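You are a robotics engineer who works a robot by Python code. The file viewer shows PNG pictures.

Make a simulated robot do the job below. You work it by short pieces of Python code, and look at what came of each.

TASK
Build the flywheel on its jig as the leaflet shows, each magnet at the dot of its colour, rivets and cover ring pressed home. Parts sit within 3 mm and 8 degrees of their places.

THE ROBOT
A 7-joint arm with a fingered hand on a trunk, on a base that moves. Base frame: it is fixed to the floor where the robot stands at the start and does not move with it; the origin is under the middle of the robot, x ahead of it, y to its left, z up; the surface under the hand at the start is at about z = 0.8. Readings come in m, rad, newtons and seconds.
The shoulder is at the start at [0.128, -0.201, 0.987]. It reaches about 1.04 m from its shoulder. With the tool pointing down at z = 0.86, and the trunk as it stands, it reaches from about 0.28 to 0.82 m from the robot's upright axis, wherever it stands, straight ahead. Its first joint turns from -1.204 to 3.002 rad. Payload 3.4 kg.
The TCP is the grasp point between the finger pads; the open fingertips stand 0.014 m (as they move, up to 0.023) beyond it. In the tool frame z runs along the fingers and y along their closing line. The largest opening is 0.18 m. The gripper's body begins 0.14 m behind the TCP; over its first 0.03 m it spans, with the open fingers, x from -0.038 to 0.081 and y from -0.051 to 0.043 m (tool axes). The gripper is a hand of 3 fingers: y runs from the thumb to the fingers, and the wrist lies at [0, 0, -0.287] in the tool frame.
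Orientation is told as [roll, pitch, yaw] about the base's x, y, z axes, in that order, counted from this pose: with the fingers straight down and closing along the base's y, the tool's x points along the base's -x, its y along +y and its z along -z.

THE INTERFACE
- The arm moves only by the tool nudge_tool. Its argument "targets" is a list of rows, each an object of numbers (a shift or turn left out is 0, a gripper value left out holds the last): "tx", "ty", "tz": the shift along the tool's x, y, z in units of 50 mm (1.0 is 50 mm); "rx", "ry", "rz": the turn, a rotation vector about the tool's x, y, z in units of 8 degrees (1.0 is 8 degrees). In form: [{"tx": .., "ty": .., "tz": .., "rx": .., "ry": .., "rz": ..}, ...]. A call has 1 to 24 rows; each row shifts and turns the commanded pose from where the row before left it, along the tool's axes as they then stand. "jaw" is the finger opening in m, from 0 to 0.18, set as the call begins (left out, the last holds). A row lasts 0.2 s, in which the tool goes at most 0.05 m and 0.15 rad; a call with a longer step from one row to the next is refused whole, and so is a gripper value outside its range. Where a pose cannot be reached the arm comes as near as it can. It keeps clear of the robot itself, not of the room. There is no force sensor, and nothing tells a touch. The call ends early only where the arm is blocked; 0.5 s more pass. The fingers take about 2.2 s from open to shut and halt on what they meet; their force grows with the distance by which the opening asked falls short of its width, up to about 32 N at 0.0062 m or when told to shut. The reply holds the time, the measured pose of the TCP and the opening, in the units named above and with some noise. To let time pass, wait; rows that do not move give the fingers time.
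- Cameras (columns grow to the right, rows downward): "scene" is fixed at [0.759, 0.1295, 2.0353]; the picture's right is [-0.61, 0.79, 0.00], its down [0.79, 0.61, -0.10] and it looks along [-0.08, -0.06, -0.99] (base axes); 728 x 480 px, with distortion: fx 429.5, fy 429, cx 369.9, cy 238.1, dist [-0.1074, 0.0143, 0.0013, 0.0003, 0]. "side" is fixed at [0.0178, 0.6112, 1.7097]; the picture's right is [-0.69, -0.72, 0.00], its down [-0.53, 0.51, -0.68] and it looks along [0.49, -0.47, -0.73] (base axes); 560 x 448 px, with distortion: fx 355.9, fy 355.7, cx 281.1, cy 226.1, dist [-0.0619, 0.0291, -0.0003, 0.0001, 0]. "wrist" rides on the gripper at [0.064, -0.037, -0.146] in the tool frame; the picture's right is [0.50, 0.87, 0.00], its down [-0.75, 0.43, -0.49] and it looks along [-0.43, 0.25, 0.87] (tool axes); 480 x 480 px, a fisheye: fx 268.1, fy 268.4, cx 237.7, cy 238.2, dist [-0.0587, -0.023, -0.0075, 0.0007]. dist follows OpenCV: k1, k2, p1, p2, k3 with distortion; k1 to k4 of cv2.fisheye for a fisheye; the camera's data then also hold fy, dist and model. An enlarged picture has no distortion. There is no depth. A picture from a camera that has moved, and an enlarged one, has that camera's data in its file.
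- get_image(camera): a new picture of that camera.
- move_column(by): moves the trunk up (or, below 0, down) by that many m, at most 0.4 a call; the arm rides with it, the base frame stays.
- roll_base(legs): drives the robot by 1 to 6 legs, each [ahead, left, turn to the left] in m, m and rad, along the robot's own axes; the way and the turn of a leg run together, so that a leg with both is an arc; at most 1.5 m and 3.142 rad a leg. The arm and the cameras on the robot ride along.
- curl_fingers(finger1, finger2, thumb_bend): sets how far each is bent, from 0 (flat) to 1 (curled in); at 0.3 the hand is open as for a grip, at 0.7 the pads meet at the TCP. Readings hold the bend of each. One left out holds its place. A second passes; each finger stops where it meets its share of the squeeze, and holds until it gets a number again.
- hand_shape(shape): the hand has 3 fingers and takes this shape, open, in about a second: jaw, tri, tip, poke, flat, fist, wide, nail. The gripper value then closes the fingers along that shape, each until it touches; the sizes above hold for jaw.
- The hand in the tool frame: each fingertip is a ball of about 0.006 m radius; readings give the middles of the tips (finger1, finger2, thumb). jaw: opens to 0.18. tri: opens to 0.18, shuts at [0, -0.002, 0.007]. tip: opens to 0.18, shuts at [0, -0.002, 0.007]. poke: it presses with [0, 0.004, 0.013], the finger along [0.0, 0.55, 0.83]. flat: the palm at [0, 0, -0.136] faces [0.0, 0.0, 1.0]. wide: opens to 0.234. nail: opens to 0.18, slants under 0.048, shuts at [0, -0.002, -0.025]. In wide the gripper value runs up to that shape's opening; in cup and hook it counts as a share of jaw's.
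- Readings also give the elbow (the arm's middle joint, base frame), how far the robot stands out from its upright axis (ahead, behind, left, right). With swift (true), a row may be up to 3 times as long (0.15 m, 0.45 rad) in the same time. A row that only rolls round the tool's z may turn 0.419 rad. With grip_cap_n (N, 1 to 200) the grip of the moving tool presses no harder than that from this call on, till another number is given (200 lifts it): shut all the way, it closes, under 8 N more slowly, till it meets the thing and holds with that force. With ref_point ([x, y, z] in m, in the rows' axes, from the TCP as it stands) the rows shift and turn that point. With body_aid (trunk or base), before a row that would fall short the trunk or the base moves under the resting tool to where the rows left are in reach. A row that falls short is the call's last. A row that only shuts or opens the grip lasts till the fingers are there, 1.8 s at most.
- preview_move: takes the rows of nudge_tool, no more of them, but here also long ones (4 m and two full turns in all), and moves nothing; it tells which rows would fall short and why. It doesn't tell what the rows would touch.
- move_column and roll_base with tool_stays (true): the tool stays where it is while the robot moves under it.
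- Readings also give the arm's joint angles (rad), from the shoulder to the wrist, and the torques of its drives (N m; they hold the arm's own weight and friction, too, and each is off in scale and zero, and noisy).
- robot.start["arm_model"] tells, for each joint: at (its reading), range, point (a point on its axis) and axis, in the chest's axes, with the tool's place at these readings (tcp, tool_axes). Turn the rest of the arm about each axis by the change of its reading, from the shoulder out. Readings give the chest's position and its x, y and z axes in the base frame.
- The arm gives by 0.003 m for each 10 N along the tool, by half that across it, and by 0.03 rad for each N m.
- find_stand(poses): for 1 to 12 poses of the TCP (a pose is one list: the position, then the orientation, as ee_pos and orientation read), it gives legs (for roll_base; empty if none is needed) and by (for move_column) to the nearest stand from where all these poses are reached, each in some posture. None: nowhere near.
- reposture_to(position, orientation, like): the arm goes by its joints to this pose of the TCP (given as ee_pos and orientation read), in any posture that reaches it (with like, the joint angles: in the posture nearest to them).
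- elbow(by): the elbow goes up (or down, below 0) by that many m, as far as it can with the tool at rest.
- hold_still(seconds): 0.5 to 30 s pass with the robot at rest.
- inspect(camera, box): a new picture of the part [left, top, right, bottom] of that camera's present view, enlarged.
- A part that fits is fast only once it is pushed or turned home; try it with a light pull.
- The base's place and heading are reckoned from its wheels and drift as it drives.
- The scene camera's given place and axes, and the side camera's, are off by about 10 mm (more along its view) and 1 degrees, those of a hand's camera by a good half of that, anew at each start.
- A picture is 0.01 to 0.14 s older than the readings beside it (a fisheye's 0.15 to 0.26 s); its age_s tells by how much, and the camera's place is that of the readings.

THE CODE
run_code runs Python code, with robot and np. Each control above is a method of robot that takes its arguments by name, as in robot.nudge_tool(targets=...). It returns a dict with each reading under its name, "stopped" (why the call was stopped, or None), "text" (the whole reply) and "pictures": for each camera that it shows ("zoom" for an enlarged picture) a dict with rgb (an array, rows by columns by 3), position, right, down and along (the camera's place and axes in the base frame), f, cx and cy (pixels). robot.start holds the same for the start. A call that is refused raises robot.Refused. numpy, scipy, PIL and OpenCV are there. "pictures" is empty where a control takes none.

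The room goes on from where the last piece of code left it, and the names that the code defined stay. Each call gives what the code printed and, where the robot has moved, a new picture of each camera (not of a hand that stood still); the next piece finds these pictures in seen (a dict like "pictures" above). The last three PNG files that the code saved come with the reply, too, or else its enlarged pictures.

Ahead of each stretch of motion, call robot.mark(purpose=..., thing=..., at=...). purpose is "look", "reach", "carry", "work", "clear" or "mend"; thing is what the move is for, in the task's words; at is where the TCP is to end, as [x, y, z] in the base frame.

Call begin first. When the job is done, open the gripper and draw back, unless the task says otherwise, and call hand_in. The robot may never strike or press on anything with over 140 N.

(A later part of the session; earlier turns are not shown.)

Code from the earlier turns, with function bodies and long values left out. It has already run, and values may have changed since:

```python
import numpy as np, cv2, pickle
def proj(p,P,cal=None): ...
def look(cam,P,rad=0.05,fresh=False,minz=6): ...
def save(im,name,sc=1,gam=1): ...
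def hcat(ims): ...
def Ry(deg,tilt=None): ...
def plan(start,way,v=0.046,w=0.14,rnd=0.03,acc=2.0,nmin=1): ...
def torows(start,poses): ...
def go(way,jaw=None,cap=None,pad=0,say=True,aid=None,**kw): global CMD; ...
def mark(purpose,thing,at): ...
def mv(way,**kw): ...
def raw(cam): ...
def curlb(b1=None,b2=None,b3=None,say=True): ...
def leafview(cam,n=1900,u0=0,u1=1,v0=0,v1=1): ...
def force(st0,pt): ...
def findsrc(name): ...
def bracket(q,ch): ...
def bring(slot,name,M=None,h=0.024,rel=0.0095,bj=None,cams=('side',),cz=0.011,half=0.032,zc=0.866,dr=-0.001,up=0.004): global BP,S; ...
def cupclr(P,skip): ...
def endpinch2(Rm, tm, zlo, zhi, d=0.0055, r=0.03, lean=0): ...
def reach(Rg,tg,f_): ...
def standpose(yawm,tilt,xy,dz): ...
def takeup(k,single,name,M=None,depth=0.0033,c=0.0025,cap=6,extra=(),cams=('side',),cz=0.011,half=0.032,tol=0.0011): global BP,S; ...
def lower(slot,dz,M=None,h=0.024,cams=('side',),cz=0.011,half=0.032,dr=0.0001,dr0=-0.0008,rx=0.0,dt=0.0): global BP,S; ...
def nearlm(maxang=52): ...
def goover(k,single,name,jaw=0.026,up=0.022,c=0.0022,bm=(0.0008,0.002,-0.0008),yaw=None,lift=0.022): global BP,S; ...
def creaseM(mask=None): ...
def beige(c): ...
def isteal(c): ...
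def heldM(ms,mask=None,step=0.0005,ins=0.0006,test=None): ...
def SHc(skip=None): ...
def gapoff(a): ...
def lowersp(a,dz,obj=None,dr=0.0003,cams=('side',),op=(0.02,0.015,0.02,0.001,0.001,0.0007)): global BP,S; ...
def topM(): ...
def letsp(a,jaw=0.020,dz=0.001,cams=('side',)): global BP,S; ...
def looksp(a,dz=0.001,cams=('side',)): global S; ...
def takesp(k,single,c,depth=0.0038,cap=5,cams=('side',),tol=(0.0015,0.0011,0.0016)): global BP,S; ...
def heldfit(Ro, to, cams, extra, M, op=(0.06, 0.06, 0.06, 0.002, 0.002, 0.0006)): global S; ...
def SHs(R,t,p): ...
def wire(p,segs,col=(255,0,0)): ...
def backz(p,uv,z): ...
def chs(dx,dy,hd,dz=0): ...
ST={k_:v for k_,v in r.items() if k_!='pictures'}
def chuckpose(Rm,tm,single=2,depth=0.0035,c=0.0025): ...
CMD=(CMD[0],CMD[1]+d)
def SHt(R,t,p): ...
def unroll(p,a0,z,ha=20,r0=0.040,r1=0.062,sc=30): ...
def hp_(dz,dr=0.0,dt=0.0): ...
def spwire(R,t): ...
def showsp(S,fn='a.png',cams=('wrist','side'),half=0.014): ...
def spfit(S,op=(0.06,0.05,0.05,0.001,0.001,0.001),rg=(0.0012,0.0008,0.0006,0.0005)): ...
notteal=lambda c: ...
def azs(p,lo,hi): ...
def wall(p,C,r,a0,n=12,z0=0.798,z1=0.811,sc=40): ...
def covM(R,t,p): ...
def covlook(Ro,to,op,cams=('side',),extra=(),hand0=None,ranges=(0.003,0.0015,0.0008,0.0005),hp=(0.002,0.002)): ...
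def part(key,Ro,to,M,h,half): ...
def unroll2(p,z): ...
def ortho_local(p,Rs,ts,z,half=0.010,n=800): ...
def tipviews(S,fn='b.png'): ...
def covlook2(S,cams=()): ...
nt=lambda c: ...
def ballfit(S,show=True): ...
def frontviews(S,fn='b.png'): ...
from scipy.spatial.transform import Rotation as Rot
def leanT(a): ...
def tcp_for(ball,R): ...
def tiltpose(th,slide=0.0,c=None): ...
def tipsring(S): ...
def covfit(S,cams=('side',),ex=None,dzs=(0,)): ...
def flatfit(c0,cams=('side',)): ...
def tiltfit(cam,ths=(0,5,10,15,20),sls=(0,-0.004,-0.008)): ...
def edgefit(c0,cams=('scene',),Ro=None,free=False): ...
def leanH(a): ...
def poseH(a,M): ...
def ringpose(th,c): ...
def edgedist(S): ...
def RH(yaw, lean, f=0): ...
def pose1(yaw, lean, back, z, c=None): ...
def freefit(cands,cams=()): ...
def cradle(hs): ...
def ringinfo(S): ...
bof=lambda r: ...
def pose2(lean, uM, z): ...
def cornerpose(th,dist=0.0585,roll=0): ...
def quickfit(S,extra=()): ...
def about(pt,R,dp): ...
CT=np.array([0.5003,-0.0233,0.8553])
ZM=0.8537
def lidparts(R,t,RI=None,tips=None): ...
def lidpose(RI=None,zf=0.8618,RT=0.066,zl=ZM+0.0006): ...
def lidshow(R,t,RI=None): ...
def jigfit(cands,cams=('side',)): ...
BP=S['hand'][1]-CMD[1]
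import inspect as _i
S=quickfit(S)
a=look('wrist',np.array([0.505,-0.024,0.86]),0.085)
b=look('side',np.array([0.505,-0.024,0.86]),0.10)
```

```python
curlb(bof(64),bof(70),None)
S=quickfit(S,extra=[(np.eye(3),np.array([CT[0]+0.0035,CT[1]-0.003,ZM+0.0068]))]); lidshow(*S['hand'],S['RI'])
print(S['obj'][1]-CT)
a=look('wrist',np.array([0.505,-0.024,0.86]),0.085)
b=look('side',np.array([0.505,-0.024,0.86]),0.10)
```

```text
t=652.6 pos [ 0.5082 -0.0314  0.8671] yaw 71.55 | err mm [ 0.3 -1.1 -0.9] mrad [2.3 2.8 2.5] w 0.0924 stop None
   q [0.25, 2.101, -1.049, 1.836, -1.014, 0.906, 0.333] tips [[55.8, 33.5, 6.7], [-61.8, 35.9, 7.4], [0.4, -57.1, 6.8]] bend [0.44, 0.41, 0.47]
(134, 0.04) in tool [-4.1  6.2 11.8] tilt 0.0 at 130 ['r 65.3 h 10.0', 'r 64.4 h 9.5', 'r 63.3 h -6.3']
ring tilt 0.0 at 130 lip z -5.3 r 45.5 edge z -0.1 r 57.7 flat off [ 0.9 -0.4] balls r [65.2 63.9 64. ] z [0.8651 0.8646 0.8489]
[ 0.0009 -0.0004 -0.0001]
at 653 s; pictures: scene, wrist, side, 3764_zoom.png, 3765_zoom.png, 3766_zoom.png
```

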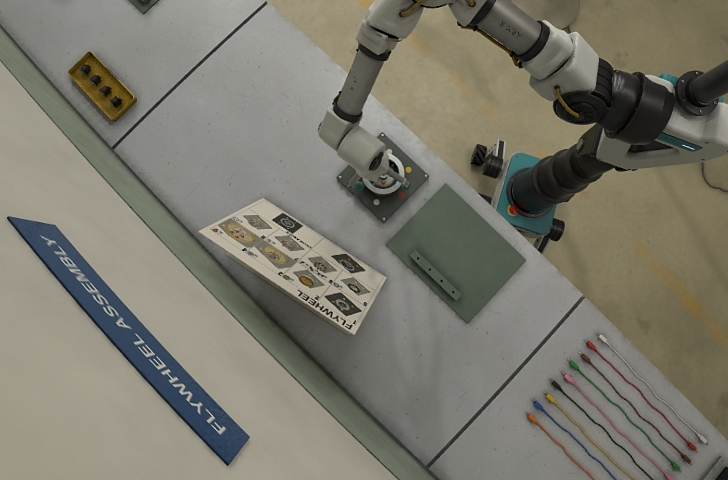

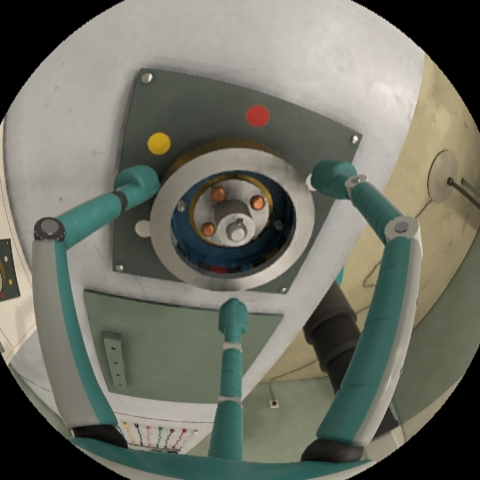

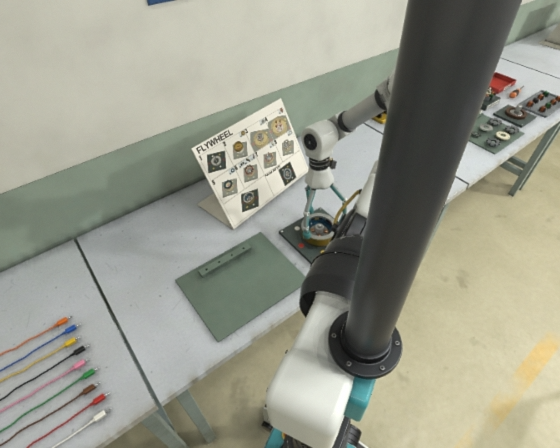

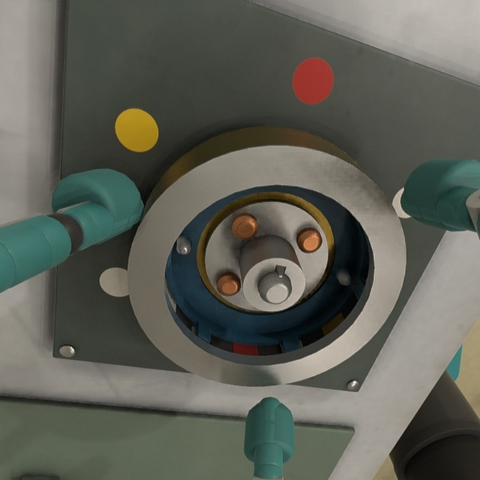

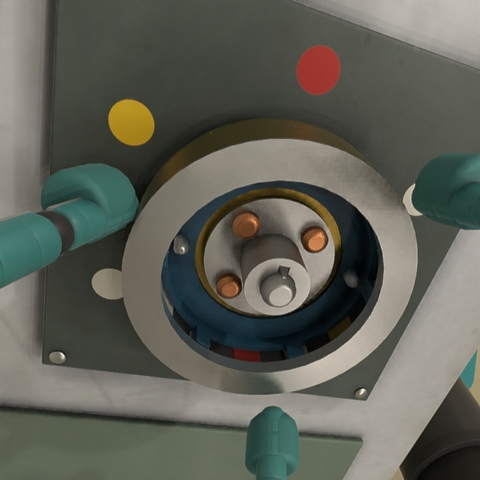

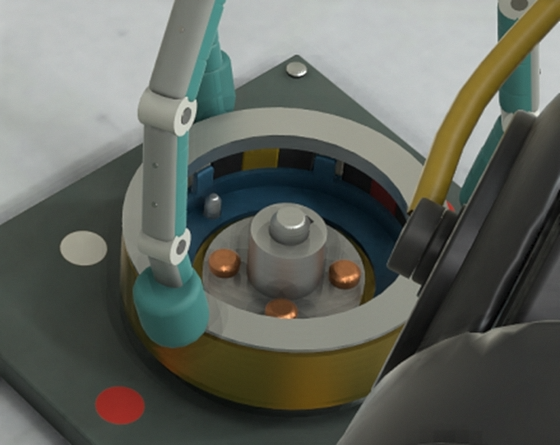

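```python
S2=jigfit([(np.eye(3),CT.copy())])
Ro,to=S2['obj']; print(np.round((to-CT)*1000,2),'tilt',np.degrees(np.arccos(Ro[2,2])),np.degrees(np.arctan2(Ro[1,2],Ro[0,2])),S2['fit'],BP, CT)
print(np.round(S2['hand'][1],4),CMD[1])
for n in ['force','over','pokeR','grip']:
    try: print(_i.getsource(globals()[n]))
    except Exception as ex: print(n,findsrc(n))
```

```text
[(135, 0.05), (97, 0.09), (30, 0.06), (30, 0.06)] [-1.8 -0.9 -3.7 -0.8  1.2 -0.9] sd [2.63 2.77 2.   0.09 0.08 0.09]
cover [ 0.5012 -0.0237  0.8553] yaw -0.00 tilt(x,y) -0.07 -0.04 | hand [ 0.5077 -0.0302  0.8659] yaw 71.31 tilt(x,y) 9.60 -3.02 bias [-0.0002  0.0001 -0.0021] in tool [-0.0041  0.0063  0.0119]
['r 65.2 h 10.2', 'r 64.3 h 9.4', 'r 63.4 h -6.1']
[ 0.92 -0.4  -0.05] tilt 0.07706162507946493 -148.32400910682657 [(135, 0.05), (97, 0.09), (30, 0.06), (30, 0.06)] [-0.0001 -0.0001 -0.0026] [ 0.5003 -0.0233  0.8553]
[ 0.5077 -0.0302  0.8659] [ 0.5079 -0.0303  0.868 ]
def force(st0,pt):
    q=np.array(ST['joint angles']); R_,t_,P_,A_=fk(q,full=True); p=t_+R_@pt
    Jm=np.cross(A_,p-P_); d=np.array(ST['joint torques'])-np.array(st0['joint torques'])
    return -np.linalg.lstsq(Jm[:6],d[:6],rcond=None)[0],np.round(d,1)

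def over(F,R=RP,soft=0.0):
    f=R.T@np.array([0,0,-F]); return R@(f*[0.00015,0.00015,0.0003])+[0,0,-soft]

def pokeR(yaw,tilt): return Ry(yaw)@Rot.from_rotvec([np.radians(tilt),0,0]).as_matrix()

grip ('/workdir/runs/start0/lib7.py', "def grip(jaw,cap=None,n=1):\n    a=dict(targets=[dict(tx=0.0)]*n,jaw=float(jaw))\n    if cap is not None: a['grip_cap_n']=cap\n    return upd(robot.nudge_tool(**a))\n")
at 653 s; pictures: a.png
```

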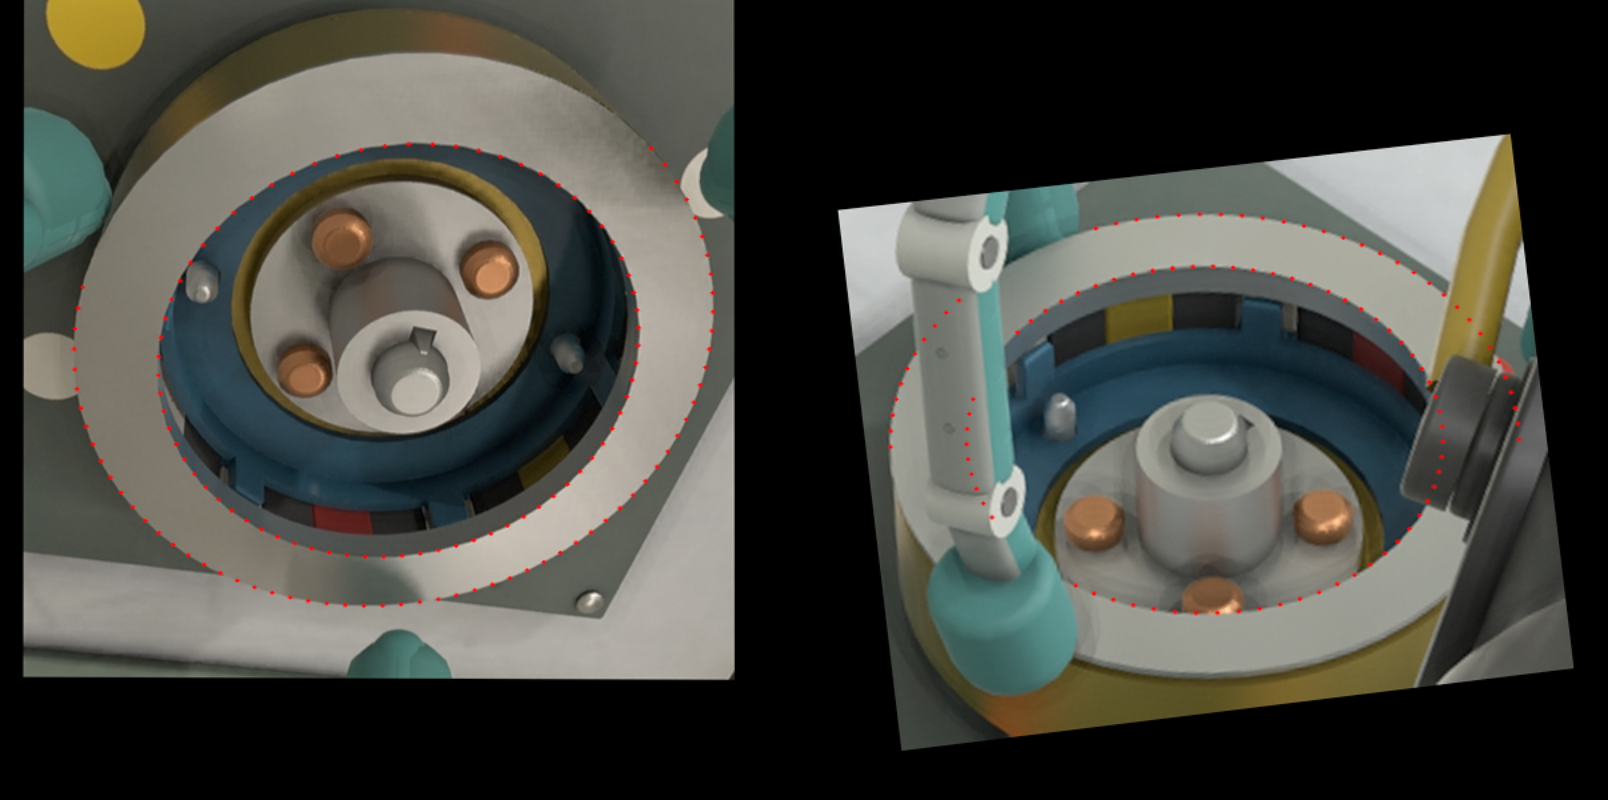

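```python
r=robot.inspect(camera='side',box=[190,90,320,235])
r2=robot.inspect(camera='scene',box=[190,185,400,345])
```

```text
at 653 s; pictures: 3776_zoom.png, 3777_zoom.png
```

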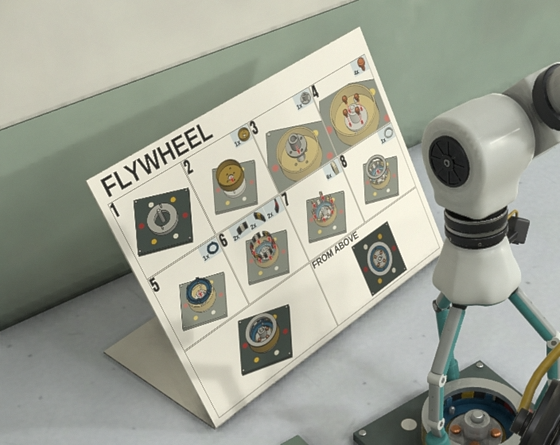

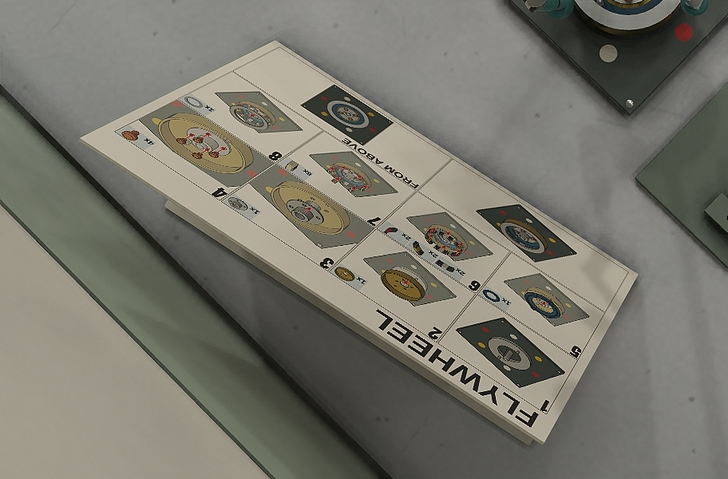

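```python
from PIL import Image
a=leafview('side',n=700,u0=0.74,u1=1.0,v0=0.36,v1=0.68)
b=leafview('side',n=700,u0=0.1,u1=0.42,v0=0.66,v1=1.0)
c=leafview('side',n=700,u0=0.6,u1=0.92,v0=0.66,v1=1.0)
save(hcat([a,b,c]),'a.png') if True else None
```

```text
at 653 s; pictures: none, as the robot has not moved
```

```python
h=max(x.shape[0] for x in (a,b,c))
im=np.concatenate([np.pad(x,((0,h-x.shape[0]),(0,0),(0,0))) for x in (a,b,c)],1)
Image.fromarray(im).save('b.png'); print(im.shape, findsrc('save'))
```

```text
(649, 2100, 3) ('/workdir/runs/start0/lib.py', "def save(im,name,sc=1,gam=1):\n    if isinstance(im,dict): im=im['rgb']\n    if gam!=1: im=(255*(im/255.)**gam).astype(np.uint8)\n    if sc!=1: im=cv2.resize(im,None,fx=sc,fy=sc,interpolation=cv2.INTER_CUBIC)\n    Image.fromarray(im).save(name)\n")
at 653 s; pictures: none, as the robot has not moved
```

View /workdir/runs/start0/b.png

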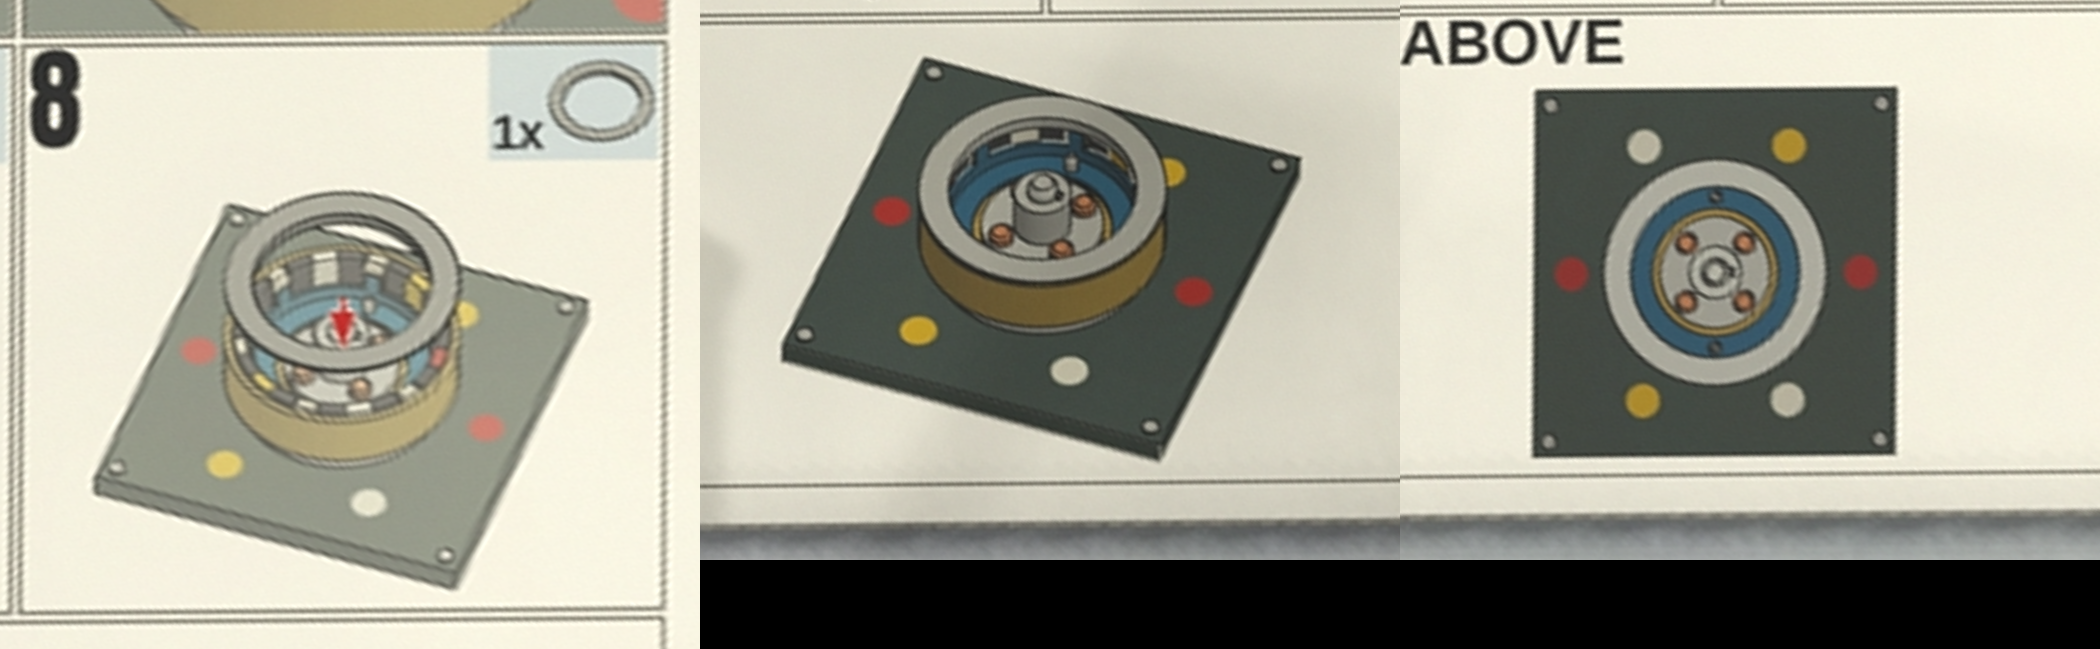

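```python
RC=np.array([0.5012,-0.0237,0.8553])
BP=np.array([-0.0002,0.0001,-0.0022])
R_,t_=S2['hand']; RV=Ry(71.4)
from scipy.spatial.transform import Slerp
sl=Slerp([0,1],Rot.from_matrix([CMD[0],RV]))
e3=np.array([np.cos(np.radians(338)),np.sin(np.radians(338)),0])
way=[(t_+0.003*e3+[0,0,0.005],sl(0.25).as_matrix(),0.03),(t_+0.001*e3+[0,0,0.011],sl(0.7).as_matrix(),0.04),(np.array([RC[0],RC[1],0.8783]),RV,0.04)]
tips=np.array(ST['fingertips'])
for R1,t1 in plan((CMD[0],CMD[1]+BP),way):
    tp=tips@R1.T+t1; print(np.round(np.linalg.norm(tp[:,:2]-RC[:2],axis=1)*1000,1),np.round((tp[:,2]-RC[2])*1000,1))
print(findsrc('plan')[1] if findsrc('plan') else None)
```

```text
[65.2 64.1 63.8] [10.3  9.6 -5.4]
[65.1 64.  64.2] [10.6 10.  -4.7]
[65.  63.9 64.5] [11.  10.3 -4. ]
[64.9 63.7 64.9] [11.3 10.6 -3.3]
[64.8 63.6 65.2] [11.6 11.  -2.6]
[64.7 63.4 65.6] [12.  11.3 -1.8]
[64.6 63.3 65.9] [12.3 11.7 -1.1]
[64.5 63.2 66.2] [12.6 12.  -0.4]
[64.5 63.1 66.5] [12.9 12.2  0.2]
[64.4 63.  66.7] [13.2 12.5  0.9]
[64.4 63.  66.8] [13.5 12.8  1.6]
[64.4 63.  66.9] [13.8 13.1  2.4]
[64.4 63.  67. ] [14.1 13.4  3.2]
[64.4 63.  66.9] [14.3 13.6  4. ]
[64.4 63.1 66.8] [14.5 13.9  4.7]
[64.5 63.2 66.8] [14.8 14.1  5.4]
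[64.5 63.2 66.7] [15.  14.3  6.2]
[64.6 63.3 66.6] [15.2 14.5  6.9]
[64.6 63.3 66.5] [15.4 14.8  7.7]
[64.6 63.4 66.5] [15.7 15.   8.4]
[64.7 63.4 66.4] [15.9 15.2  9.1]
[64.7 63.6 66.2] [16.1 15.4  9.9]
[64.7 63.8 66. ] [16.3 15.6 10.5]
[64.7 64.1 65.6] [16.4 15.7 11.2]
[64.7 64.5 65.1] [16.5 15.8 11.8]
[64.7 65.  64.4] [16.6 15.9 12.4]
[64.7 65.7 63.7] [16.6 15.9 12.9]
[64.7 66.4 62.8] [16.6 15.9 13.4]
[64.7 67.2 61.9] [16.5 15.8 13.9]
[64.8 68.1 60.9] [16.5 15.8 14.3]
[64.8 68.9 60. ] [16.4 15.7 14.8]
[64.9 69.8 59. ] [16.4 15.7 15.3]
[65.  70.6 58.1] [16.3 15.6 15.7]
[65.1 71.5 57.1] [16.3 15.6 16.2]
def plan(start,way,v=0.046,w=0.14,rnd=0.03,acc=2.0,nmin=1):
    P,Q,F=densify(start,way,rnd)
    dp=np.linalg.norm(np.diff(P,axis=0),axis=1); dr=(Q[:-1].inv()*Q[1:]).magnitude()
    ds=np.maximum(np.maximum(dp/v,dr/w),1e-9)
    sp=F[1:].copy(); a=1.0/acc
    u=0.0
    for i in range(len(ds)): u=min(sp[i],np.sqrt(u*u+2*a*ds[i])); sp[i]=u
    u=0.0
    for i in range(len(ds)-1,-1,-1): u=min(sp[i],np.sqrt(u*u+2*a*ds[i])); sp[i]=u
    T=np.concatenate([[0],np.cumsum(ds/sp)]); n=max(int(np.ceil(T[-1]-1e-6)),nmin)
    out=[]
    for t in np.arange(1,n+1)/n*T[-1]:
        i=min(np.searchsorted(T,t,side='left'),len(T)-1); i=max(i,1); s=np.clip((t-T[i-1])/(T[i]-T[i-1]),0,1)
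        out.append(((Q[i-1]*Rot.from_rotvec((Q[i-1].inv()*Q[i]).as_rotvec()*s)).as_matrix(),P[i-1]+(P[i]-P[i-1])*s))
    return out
at 653 s; pictures: none, as the robot has not moved
```

```python
mark('reach','cover ring',[RC[0],RC[1],0.8763])
mv([(t_+0.003*e3+[0,0,0.005],sl(0.25).as_matrix(),0.3),(t_+0.001*e3+[0,0,0.013],sl(0.75).as_matrix(),0.4)],rnd=0.003,say=False)
mv([(np.array([RC[0],RC[1],0.8773]),RV,0.15)],jaw=0.0905,cap=4,pad=3)
S2=jigfit([(np.eye(3),RC.copy())])
Ro,to=S2['obj']; print(np.round((to-CT)*1000,2))
ST0=dict(ST)
```

```text
t=655.0 pos [ 0.5023 -0.0237  0.8785] yaw 71.45 | err mm [ 0.9  0.1 -1. ] mrad [4.4 0.6 0.8] w 0.0906 stop None
   q [0.305, 2.225, -1.136, 2.019, -1.115, 0.67, 0.433] tips [[44.7, 25.7, 6.8], [-44.9, 26.5, 6.7], [-0.4, -52.0, 6.9]] bend [0.5, 0.5, 0.5]
[(119, 0.03), (98, 0.1), (30, 0.06), (30, 0.06)] [-1.1 -0.6 -3.1 -0.1  1.5 -0.1] sd [2.98 2.9  2.   0.08 0.09 0.1 ]
cover [ 0.5012 -0.0238  0.8552] yaw 0.00 tilt(x,y) -0.21 -0.12 | hand [ 0.5017 -0.0235  0.8779] yaw 71.27 tilt(x,y) 0.01 -0.06 bias [ 0.0003  0.0003 -0.0016] in tool [0.0004 0.0004 0.0227]
['r 50.9 h 16.0', 'r 52.3 h 15.9', 'r 52.5 h 15.6']
[ 0.91 -0.47 -0.11]
at 655 s; pictures: scene, wrist, side, a.png
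```

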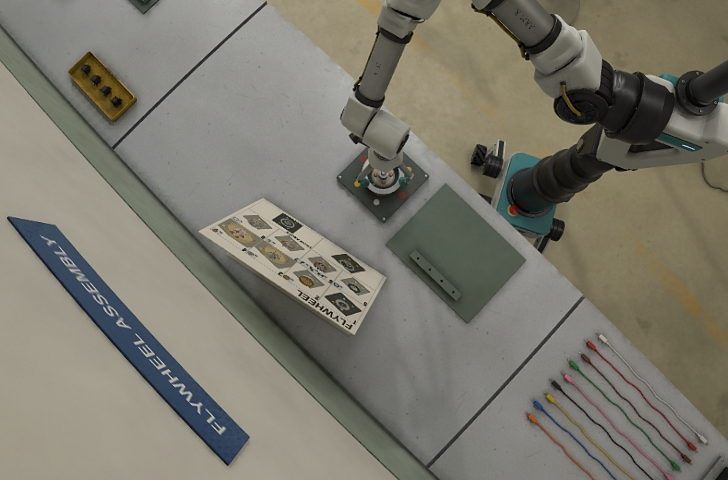

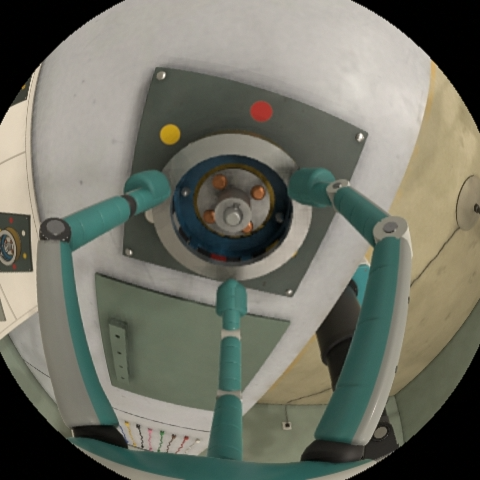

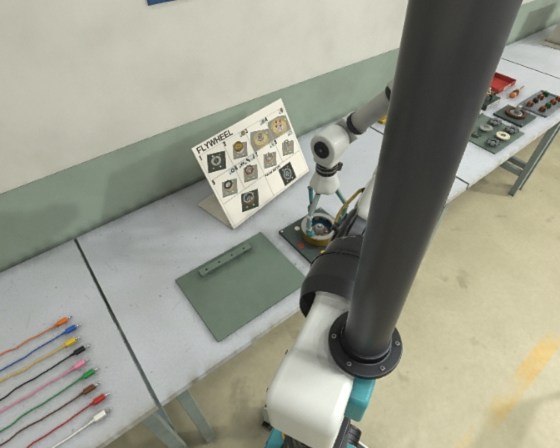

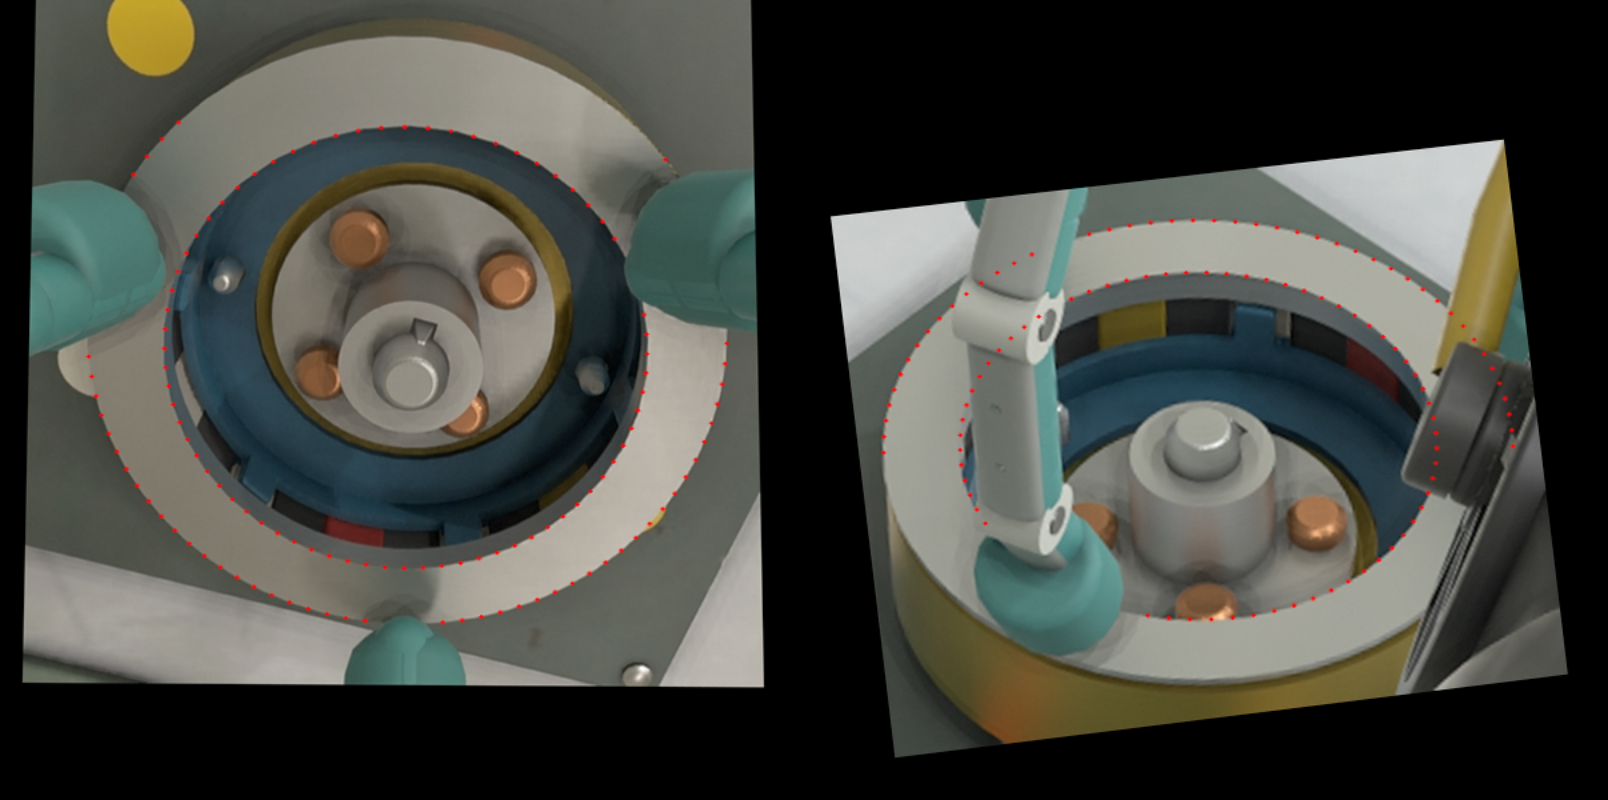

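```python
mark('work','cover ring',[RC[0],RC[1],0.868])
C0=CMD[1].copy()
go([(C0+[-0.0003,0,-0.0098-0.008],RV,0.1)],pad=2)
print(force(ST0,np.array([0,0,0.013])))
S2=jigfit([(np.eye(3),RC.copy())])
Ro,to=S2['obj']; print(np.round((to-CT)*1000,2))
```

```text
t=656.8 pos [ 0.5004 -0.0242  0.8686] yaw 71.45 | err mm [-0.7 -0.4  6.9] mrad [0.3 4.1 0.8] w 0.0905 stop None
   q [0.284, 2.199, -1.136, 2.004, -1.131, 0.656, 0.443] tips [[45.3, 26.2, 6.1], [-44.9, 26.5, 6.7], [-0.4, -52.0, 6.9]] bend [0.5, 0.5, 0.5]
(array([-3.0024,  1.3165, 23.7892]), array([-4.3, -7.4, -3.3, -0.2, -0.9, -0.4,  0. ]))
[(119, 0.05), (100, 0.12), (30, 0.07), (30, 0.05)] [-1.3 -2.2 -3.6 -0.2  1.5 -0.6] sd [2.94 3.   2.   0.09 0.09 0.1 ]
cover [ 0.5006 -0.0233  0.8556] yaw -0.00 tilt(x,y) -0.10 -0.01 | hand [ 0.5005 -0.0226  0.8677] yaw 71.23 tilt(x,y) 0.12 0.12 bias [-0.0006  0.0012  0.006 ] in tool [ 0.0007 -0.0004  0.0122]
['r 51.9 h 6.3', 'r 52.9 h 5.4', 'r 51.6 h 5.1']
[ 0.34 -0.04  0.26]
at 657 s; pictures: scene, wrist, side, a.png
```

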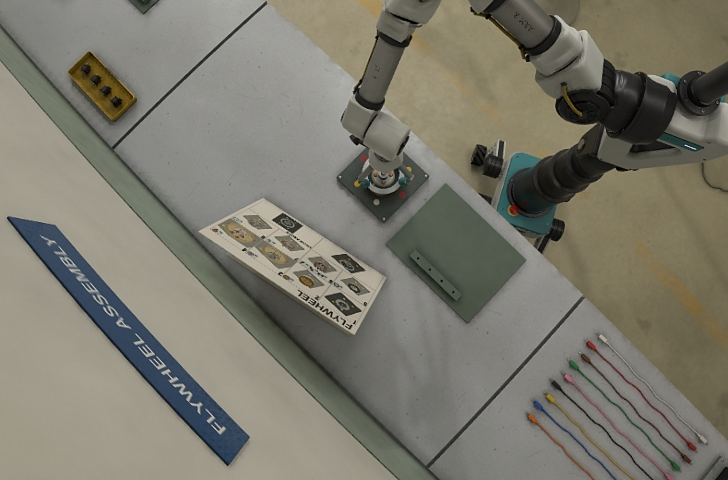

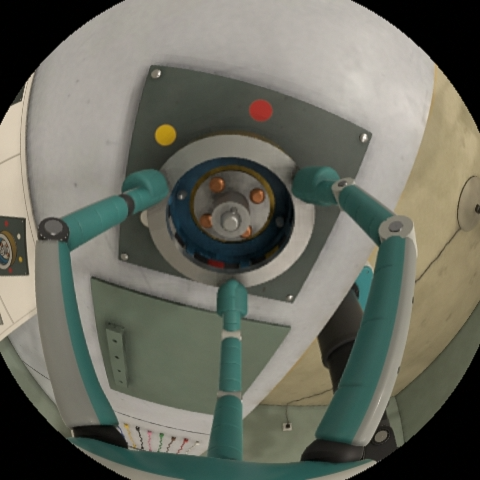

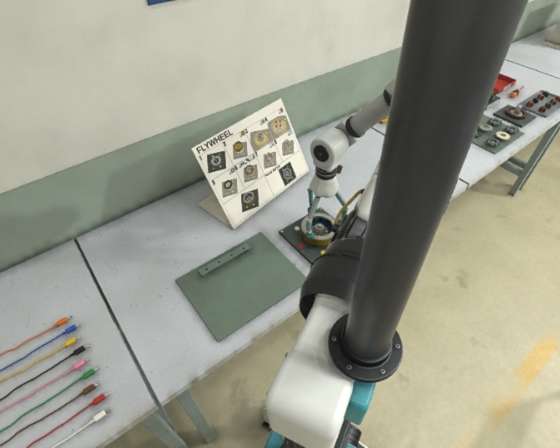

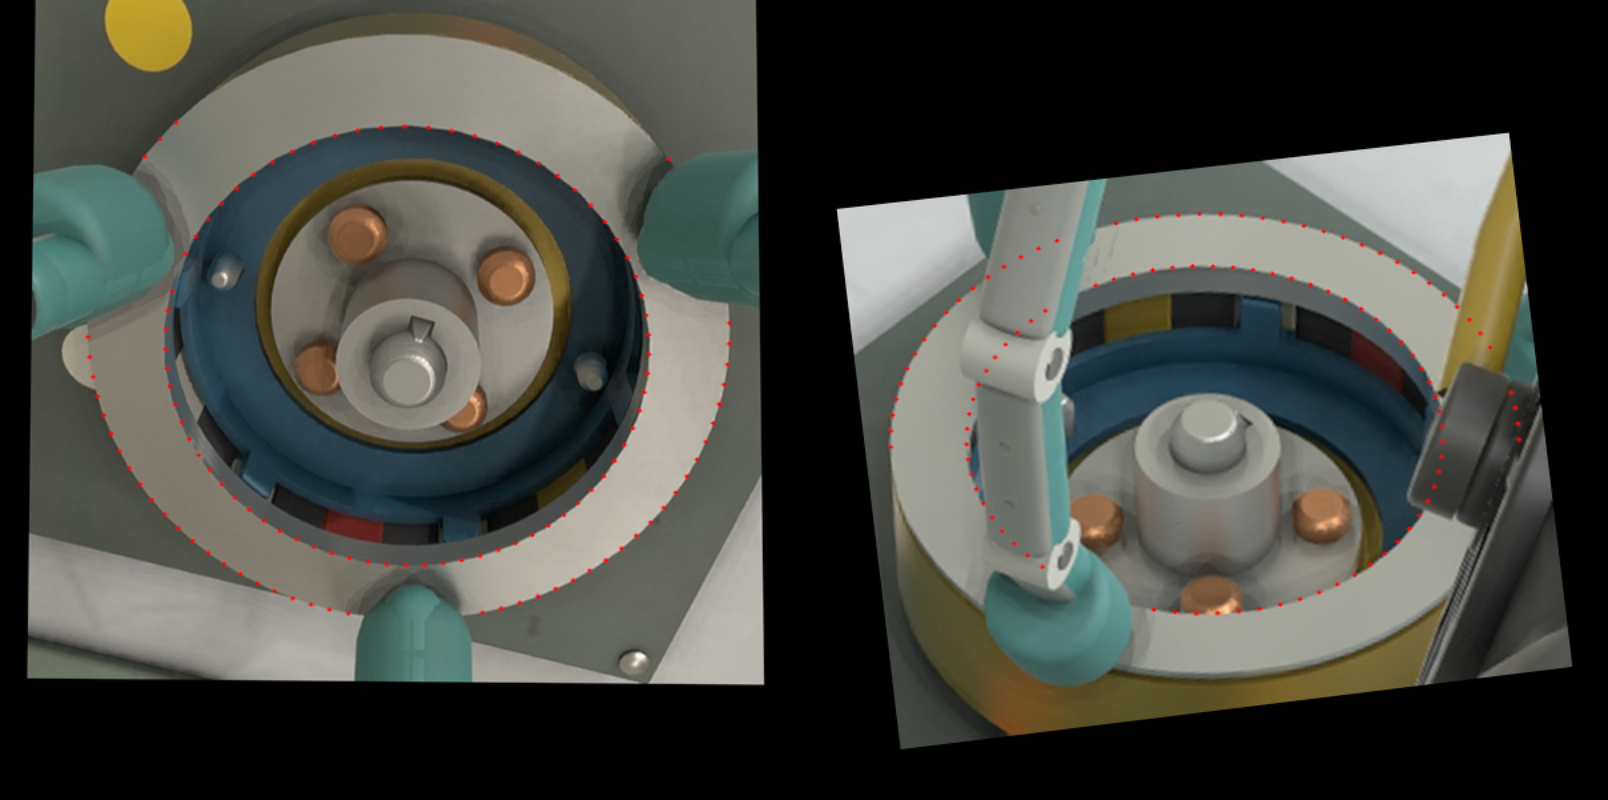

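```python
go([(CMD[1]+[0,0,-0.008],RV,0.1)],pad=3)
print(force(ST0,np.array([0,0,0.013])))
S2=jigfit([(np.eye(3),RC.copy())])
Ro,to=S2['obj']; print(np.round((to-CT)*1000,2))
```

```text
t=658.0 pos [ 0.5004 -0.0243  0.8683] yaw 71.56 | err mm [-0.7 -0.5 14.6] mrad [1.6 1.6 2.8] w 0.09 stop None
   q [0.288, 2.192, -1.141, 1.993, -1.126, 0.658, 0.431] tips [[45.3, 26.2, 6.1], [-44.9, 26.5, 6.7], [-0.4, -52.0, 6.9]] bend [0.5, 0.5, 0.5]
(array([-2.9724,  0.8775, 39.3356]), array([ -7.1, -12.8,  -6.8,   1.4,  -1.5,  -0.7,  -0. ]))
[(119, 0.04), (103, 0.11), (30, 0.06), (30, 0.06)] [-1.5 -0.6 -3.4 -0.6  2.6 -1.2] sd [2.98 2.92 2.   0.09 0.09 0.1 ]
cover [ 0.5005 -0.0234  0.8556] yaw -0.00 tilt(x,y) -0.19 -0.10 | hand [ 0.5002 -0.0227  0.8676] yaw 71.32 tilt(x,y) 0.03 0.06 bias [-0.0009  0.0011  0.0139] in tool [ 0.0006 -0.0005  0.012 ]
['r 52.1 h 6.2', 'r 52.9 h 5.2', 'r 51.5 h 5.0']
[ 0.23 -0.13  0.26]
at 658 s; pictures: scene, wrist, side, a.png
```

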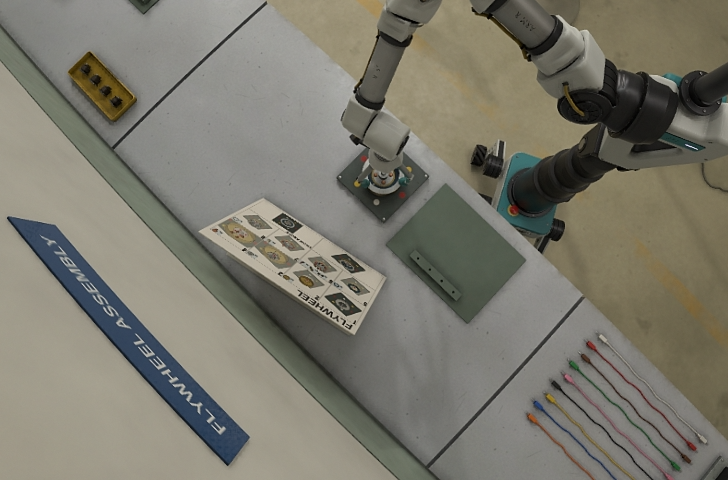

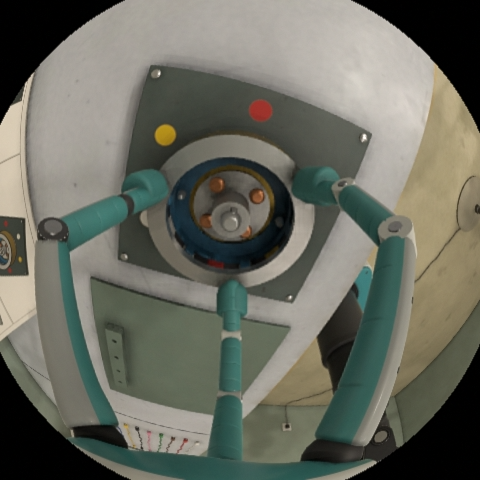

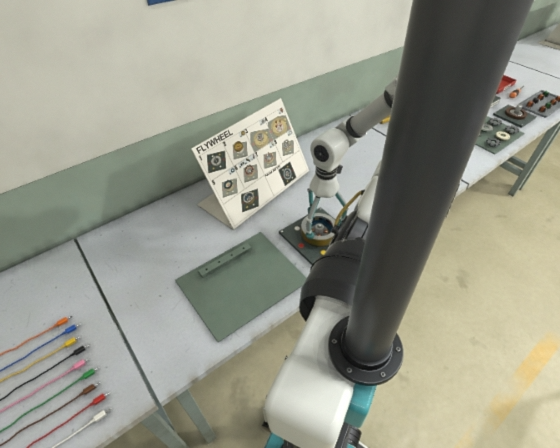

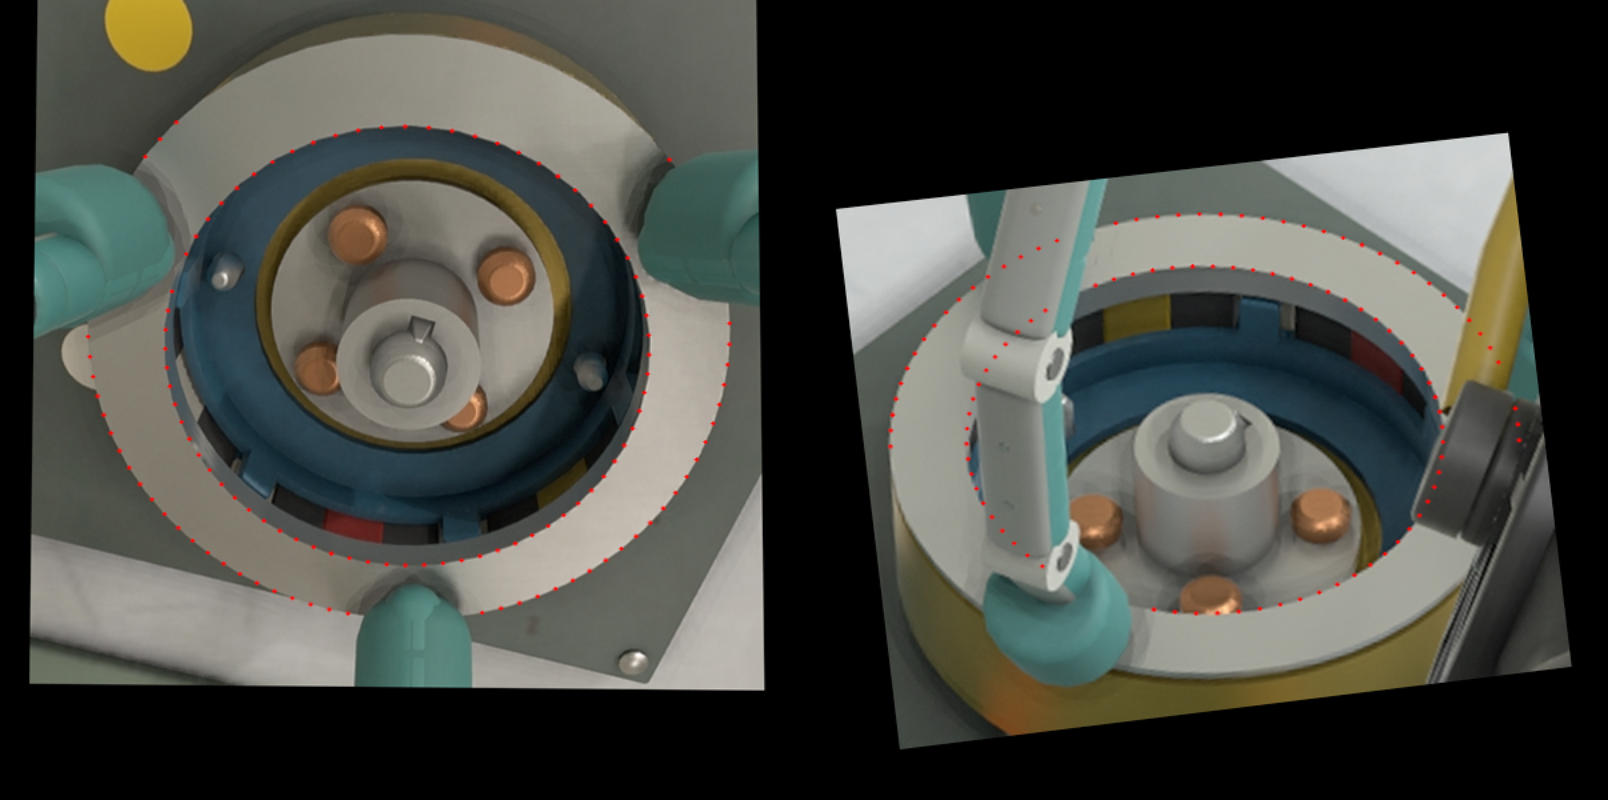

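```python
b=look('side',np.array([0.505,-0.024,0.86]),0.10)
import glob
f=[x for x in glob.glob('pics/*') if '3766' in x]; print(f)
a0=np.array(Image.open([x for x in f if x.endswith('.png')][0]).convert('RGB')); a1=b['rgb']; print(a0.shape,a1.shape)
g0=cv2.cvtColor(a0,cv2.COLOR_RGB2GRAY).astype(np.float32); g1=cv2.cvtColor(a1,cv2.COLOR_RGB2GRAY).astype(np.float32)
def edgeshift(P,Nn,g):
    out=[]
    for p_,n_ in zip(P,Nn):
        s=np.linspace(-4,4,81); t=np.array([-n_[1],n_[0]])
        pr=np.mean([cv2.remap(g,(p_[0]+s*n_[0]+k*t[0]).astype(np.float32)[None],(p_[1]+s*n_[1]+k*t[1]).astype(np.float32)[None],cv2.INTER_CUBIC)[0] for k in range(-3,4)],0)
        d=np.abs(np.gradient(cv2.GaussianBlur(pr[None],(0,0),4)[0])); w=np.clip(d-0.5*d.max(),0,None); out.append(((w*s).sum()/w.sum(),d.max()))
    return np.array(out)
c=np.array([0.5008,-0.0235,0.8554]); rows=[];rhs=[]
for rad in (0.0445,0.0586):
    for an in np.radians(np.arange(0,360,6)):
        u=np.array([np.cos(an),np.sin(an),0]); P=c+rad*u; p_=proj(b,P[None])[0]; tg=proj(b,(P+1e-4*np.array([-u[1],u[0],0]))[None])[0]-p_; tg/=np.linalg.norm(tg); n_=np.array([tg[1],-tg[0]])
        if p_[0]<225 and p_[0]>140 or p_[0]>378: continue
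        e0=edgeshift([p_],[n_],g0)[0]; e1=edgeshift([p_],[n_],g1)[0]
        if min(e0[1],e1[1])<1.0 or abs(e0[0]-e1[0])>2.5: continue
        Jp=np.array([(proj(b,(P+1e-3*d)[None])[0]-p_)@n_ for d in np.eye(3)])
        rows.append(Jp); rhs.append(e1[0]-e0[0])
rows=np.array(rows); rhs=np.array(rhs); print(len(rhs))
x=np.linalg.lstsq(rows,rhs,rcond=1e-2)[0]; print('image-plane shift mm',x,'res',np.std(rows@x-rhs))
v=c-b['position']; v/=np.linalg.norm(v); print('view',v)
for nm,d in (('drag only',np.array([-0.65,0.4,0])),('snap',np.array([-0.65,0.4,0.3]))): print(nm,d-v*(d@v))
Image.fromarray(cv2.resize(np.concatenate([a0,a1],1),None,fx=1.6,fy=1.6,interpolation=cv2.INTER_CUBIC)).save('c.png')
```

```text
['pics/3766_zoom.json', 'pics/3766_zoom.png']
(445, 560, 3) (445, 560, 3)
49
image-plane shift mm [-0.8439  0.5561  0.6265] res 0.3204974600503495
view [ 0.4133 -0.5431 -0.731 ]
drag only [-0.4492  0.1362 -0.3551]
snap [-0.3586  0.0171 -0.2154]
at 658 s; pictures: c.png
```

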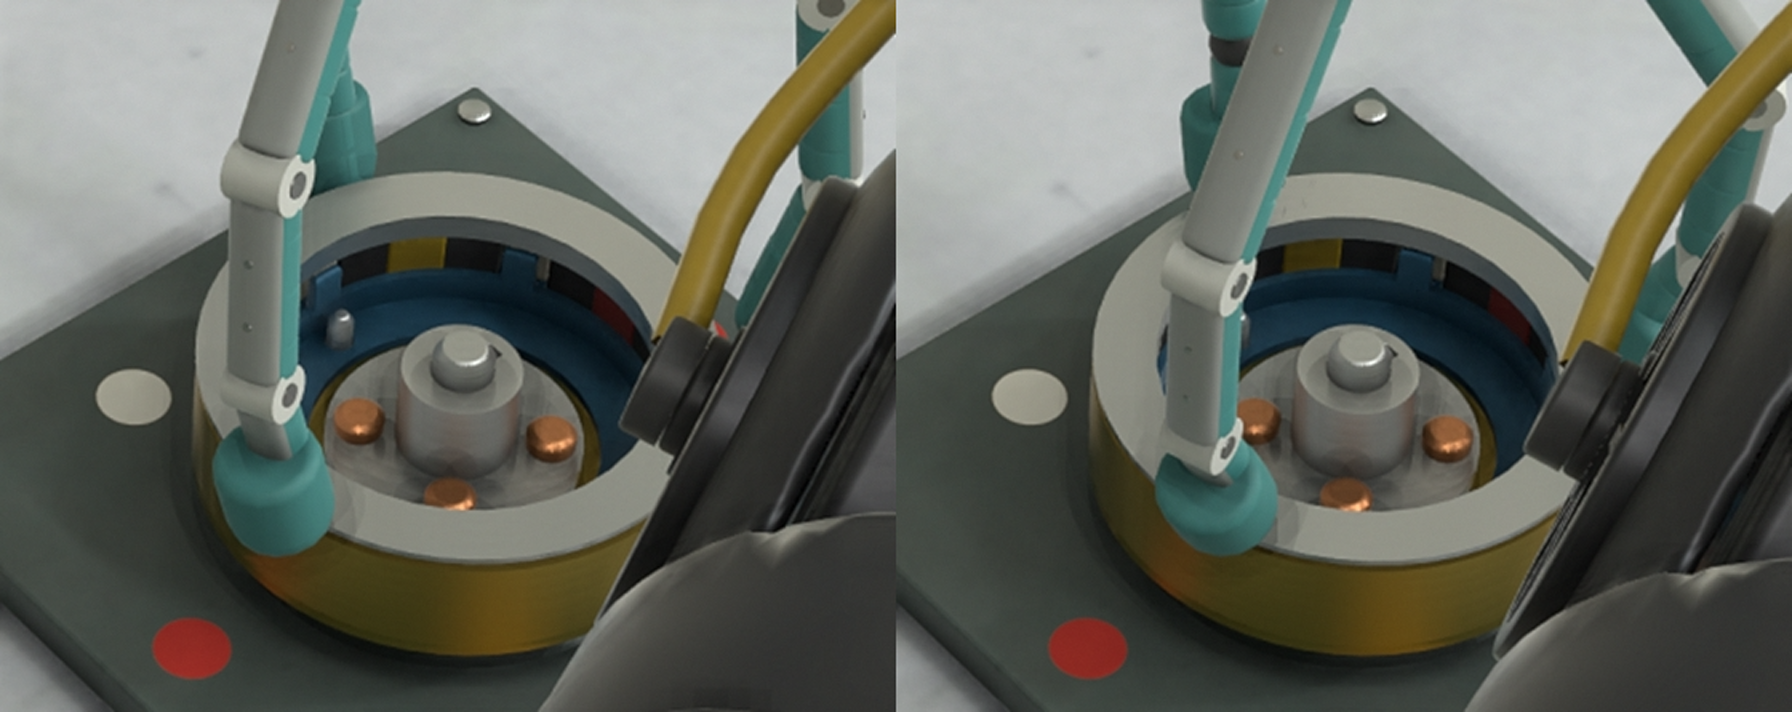

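```python
END=np.array([0.485,-0.015,1.01])
rows=torows(CMD,[(RV,C0),(RV,END)])
print(robot.preview_move(targets=rows)['text'][:400])
mark('clear','cover ring',END.tolist())
go([(C0+[0,0,0.004],RV,0.35)],say=False)
go([(C0+[0,0,0.05],RV,0.8),(END,RV,0.8)],jaw=0.16,cap=200,pad=2)
S2=jigfit([(np.eye(3),RC.copy())])
Ro,to=S2['obj']; print(np.round((to-CT)*1000,2))
```

```text
every row is in reach
fingertips at the last pose, as now bent (base frame): [[0.446, -0.05, 1.002], [0.475, 0.035, 1.002], [0.535, -0.032, 1.002]]
t=660.8 pos [ 0.4855 -0.0158  1.0099] yaw 71.33 | err mm [ 0.5 -0.8 -0.1] mrad [-0.3 -0.9 -1.2] w 0.1599 stop None
   q [0.59, 2.429, -1.066, 2.086, -1.026, 1.018, 0.379] tips [[74.5, 43.0, 7.0], [-75.5, 42.5, 7.2], [-0.2, -87.3, 7.4]] bend [0.34, 0.34, 0.35]
[(145, 0.05), (110, 0.1), (30, 0.06), (30, 0.05), (30, 0.09), (23, 0.06)] [-0.6 -1.5 -1.9 -0.4  1.9 -2.7] sd [2.97 3.86 2.   0.08 0.08 0.11]
cover [ 0.5005 -0.0234  0.8556] yaw 0.00 tilt(x,y) -0.12 -0.05 | hand [ 0.4848 -0.0142  1.0066] yaw 71.27 tilt(x,y) -0.10 0.10 bias [-0.0002  0.0008 -0.0034] in tool [ 0.0035 -0.0175  0.151 ]
['r 93.1 h 144.2', 'r 99.5 h 143.6', 'r 69.8 h 143.7']
[ 0.21 -0.05  0.28]
at 661 s; pictures: scene, wrist, side, a.png
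```

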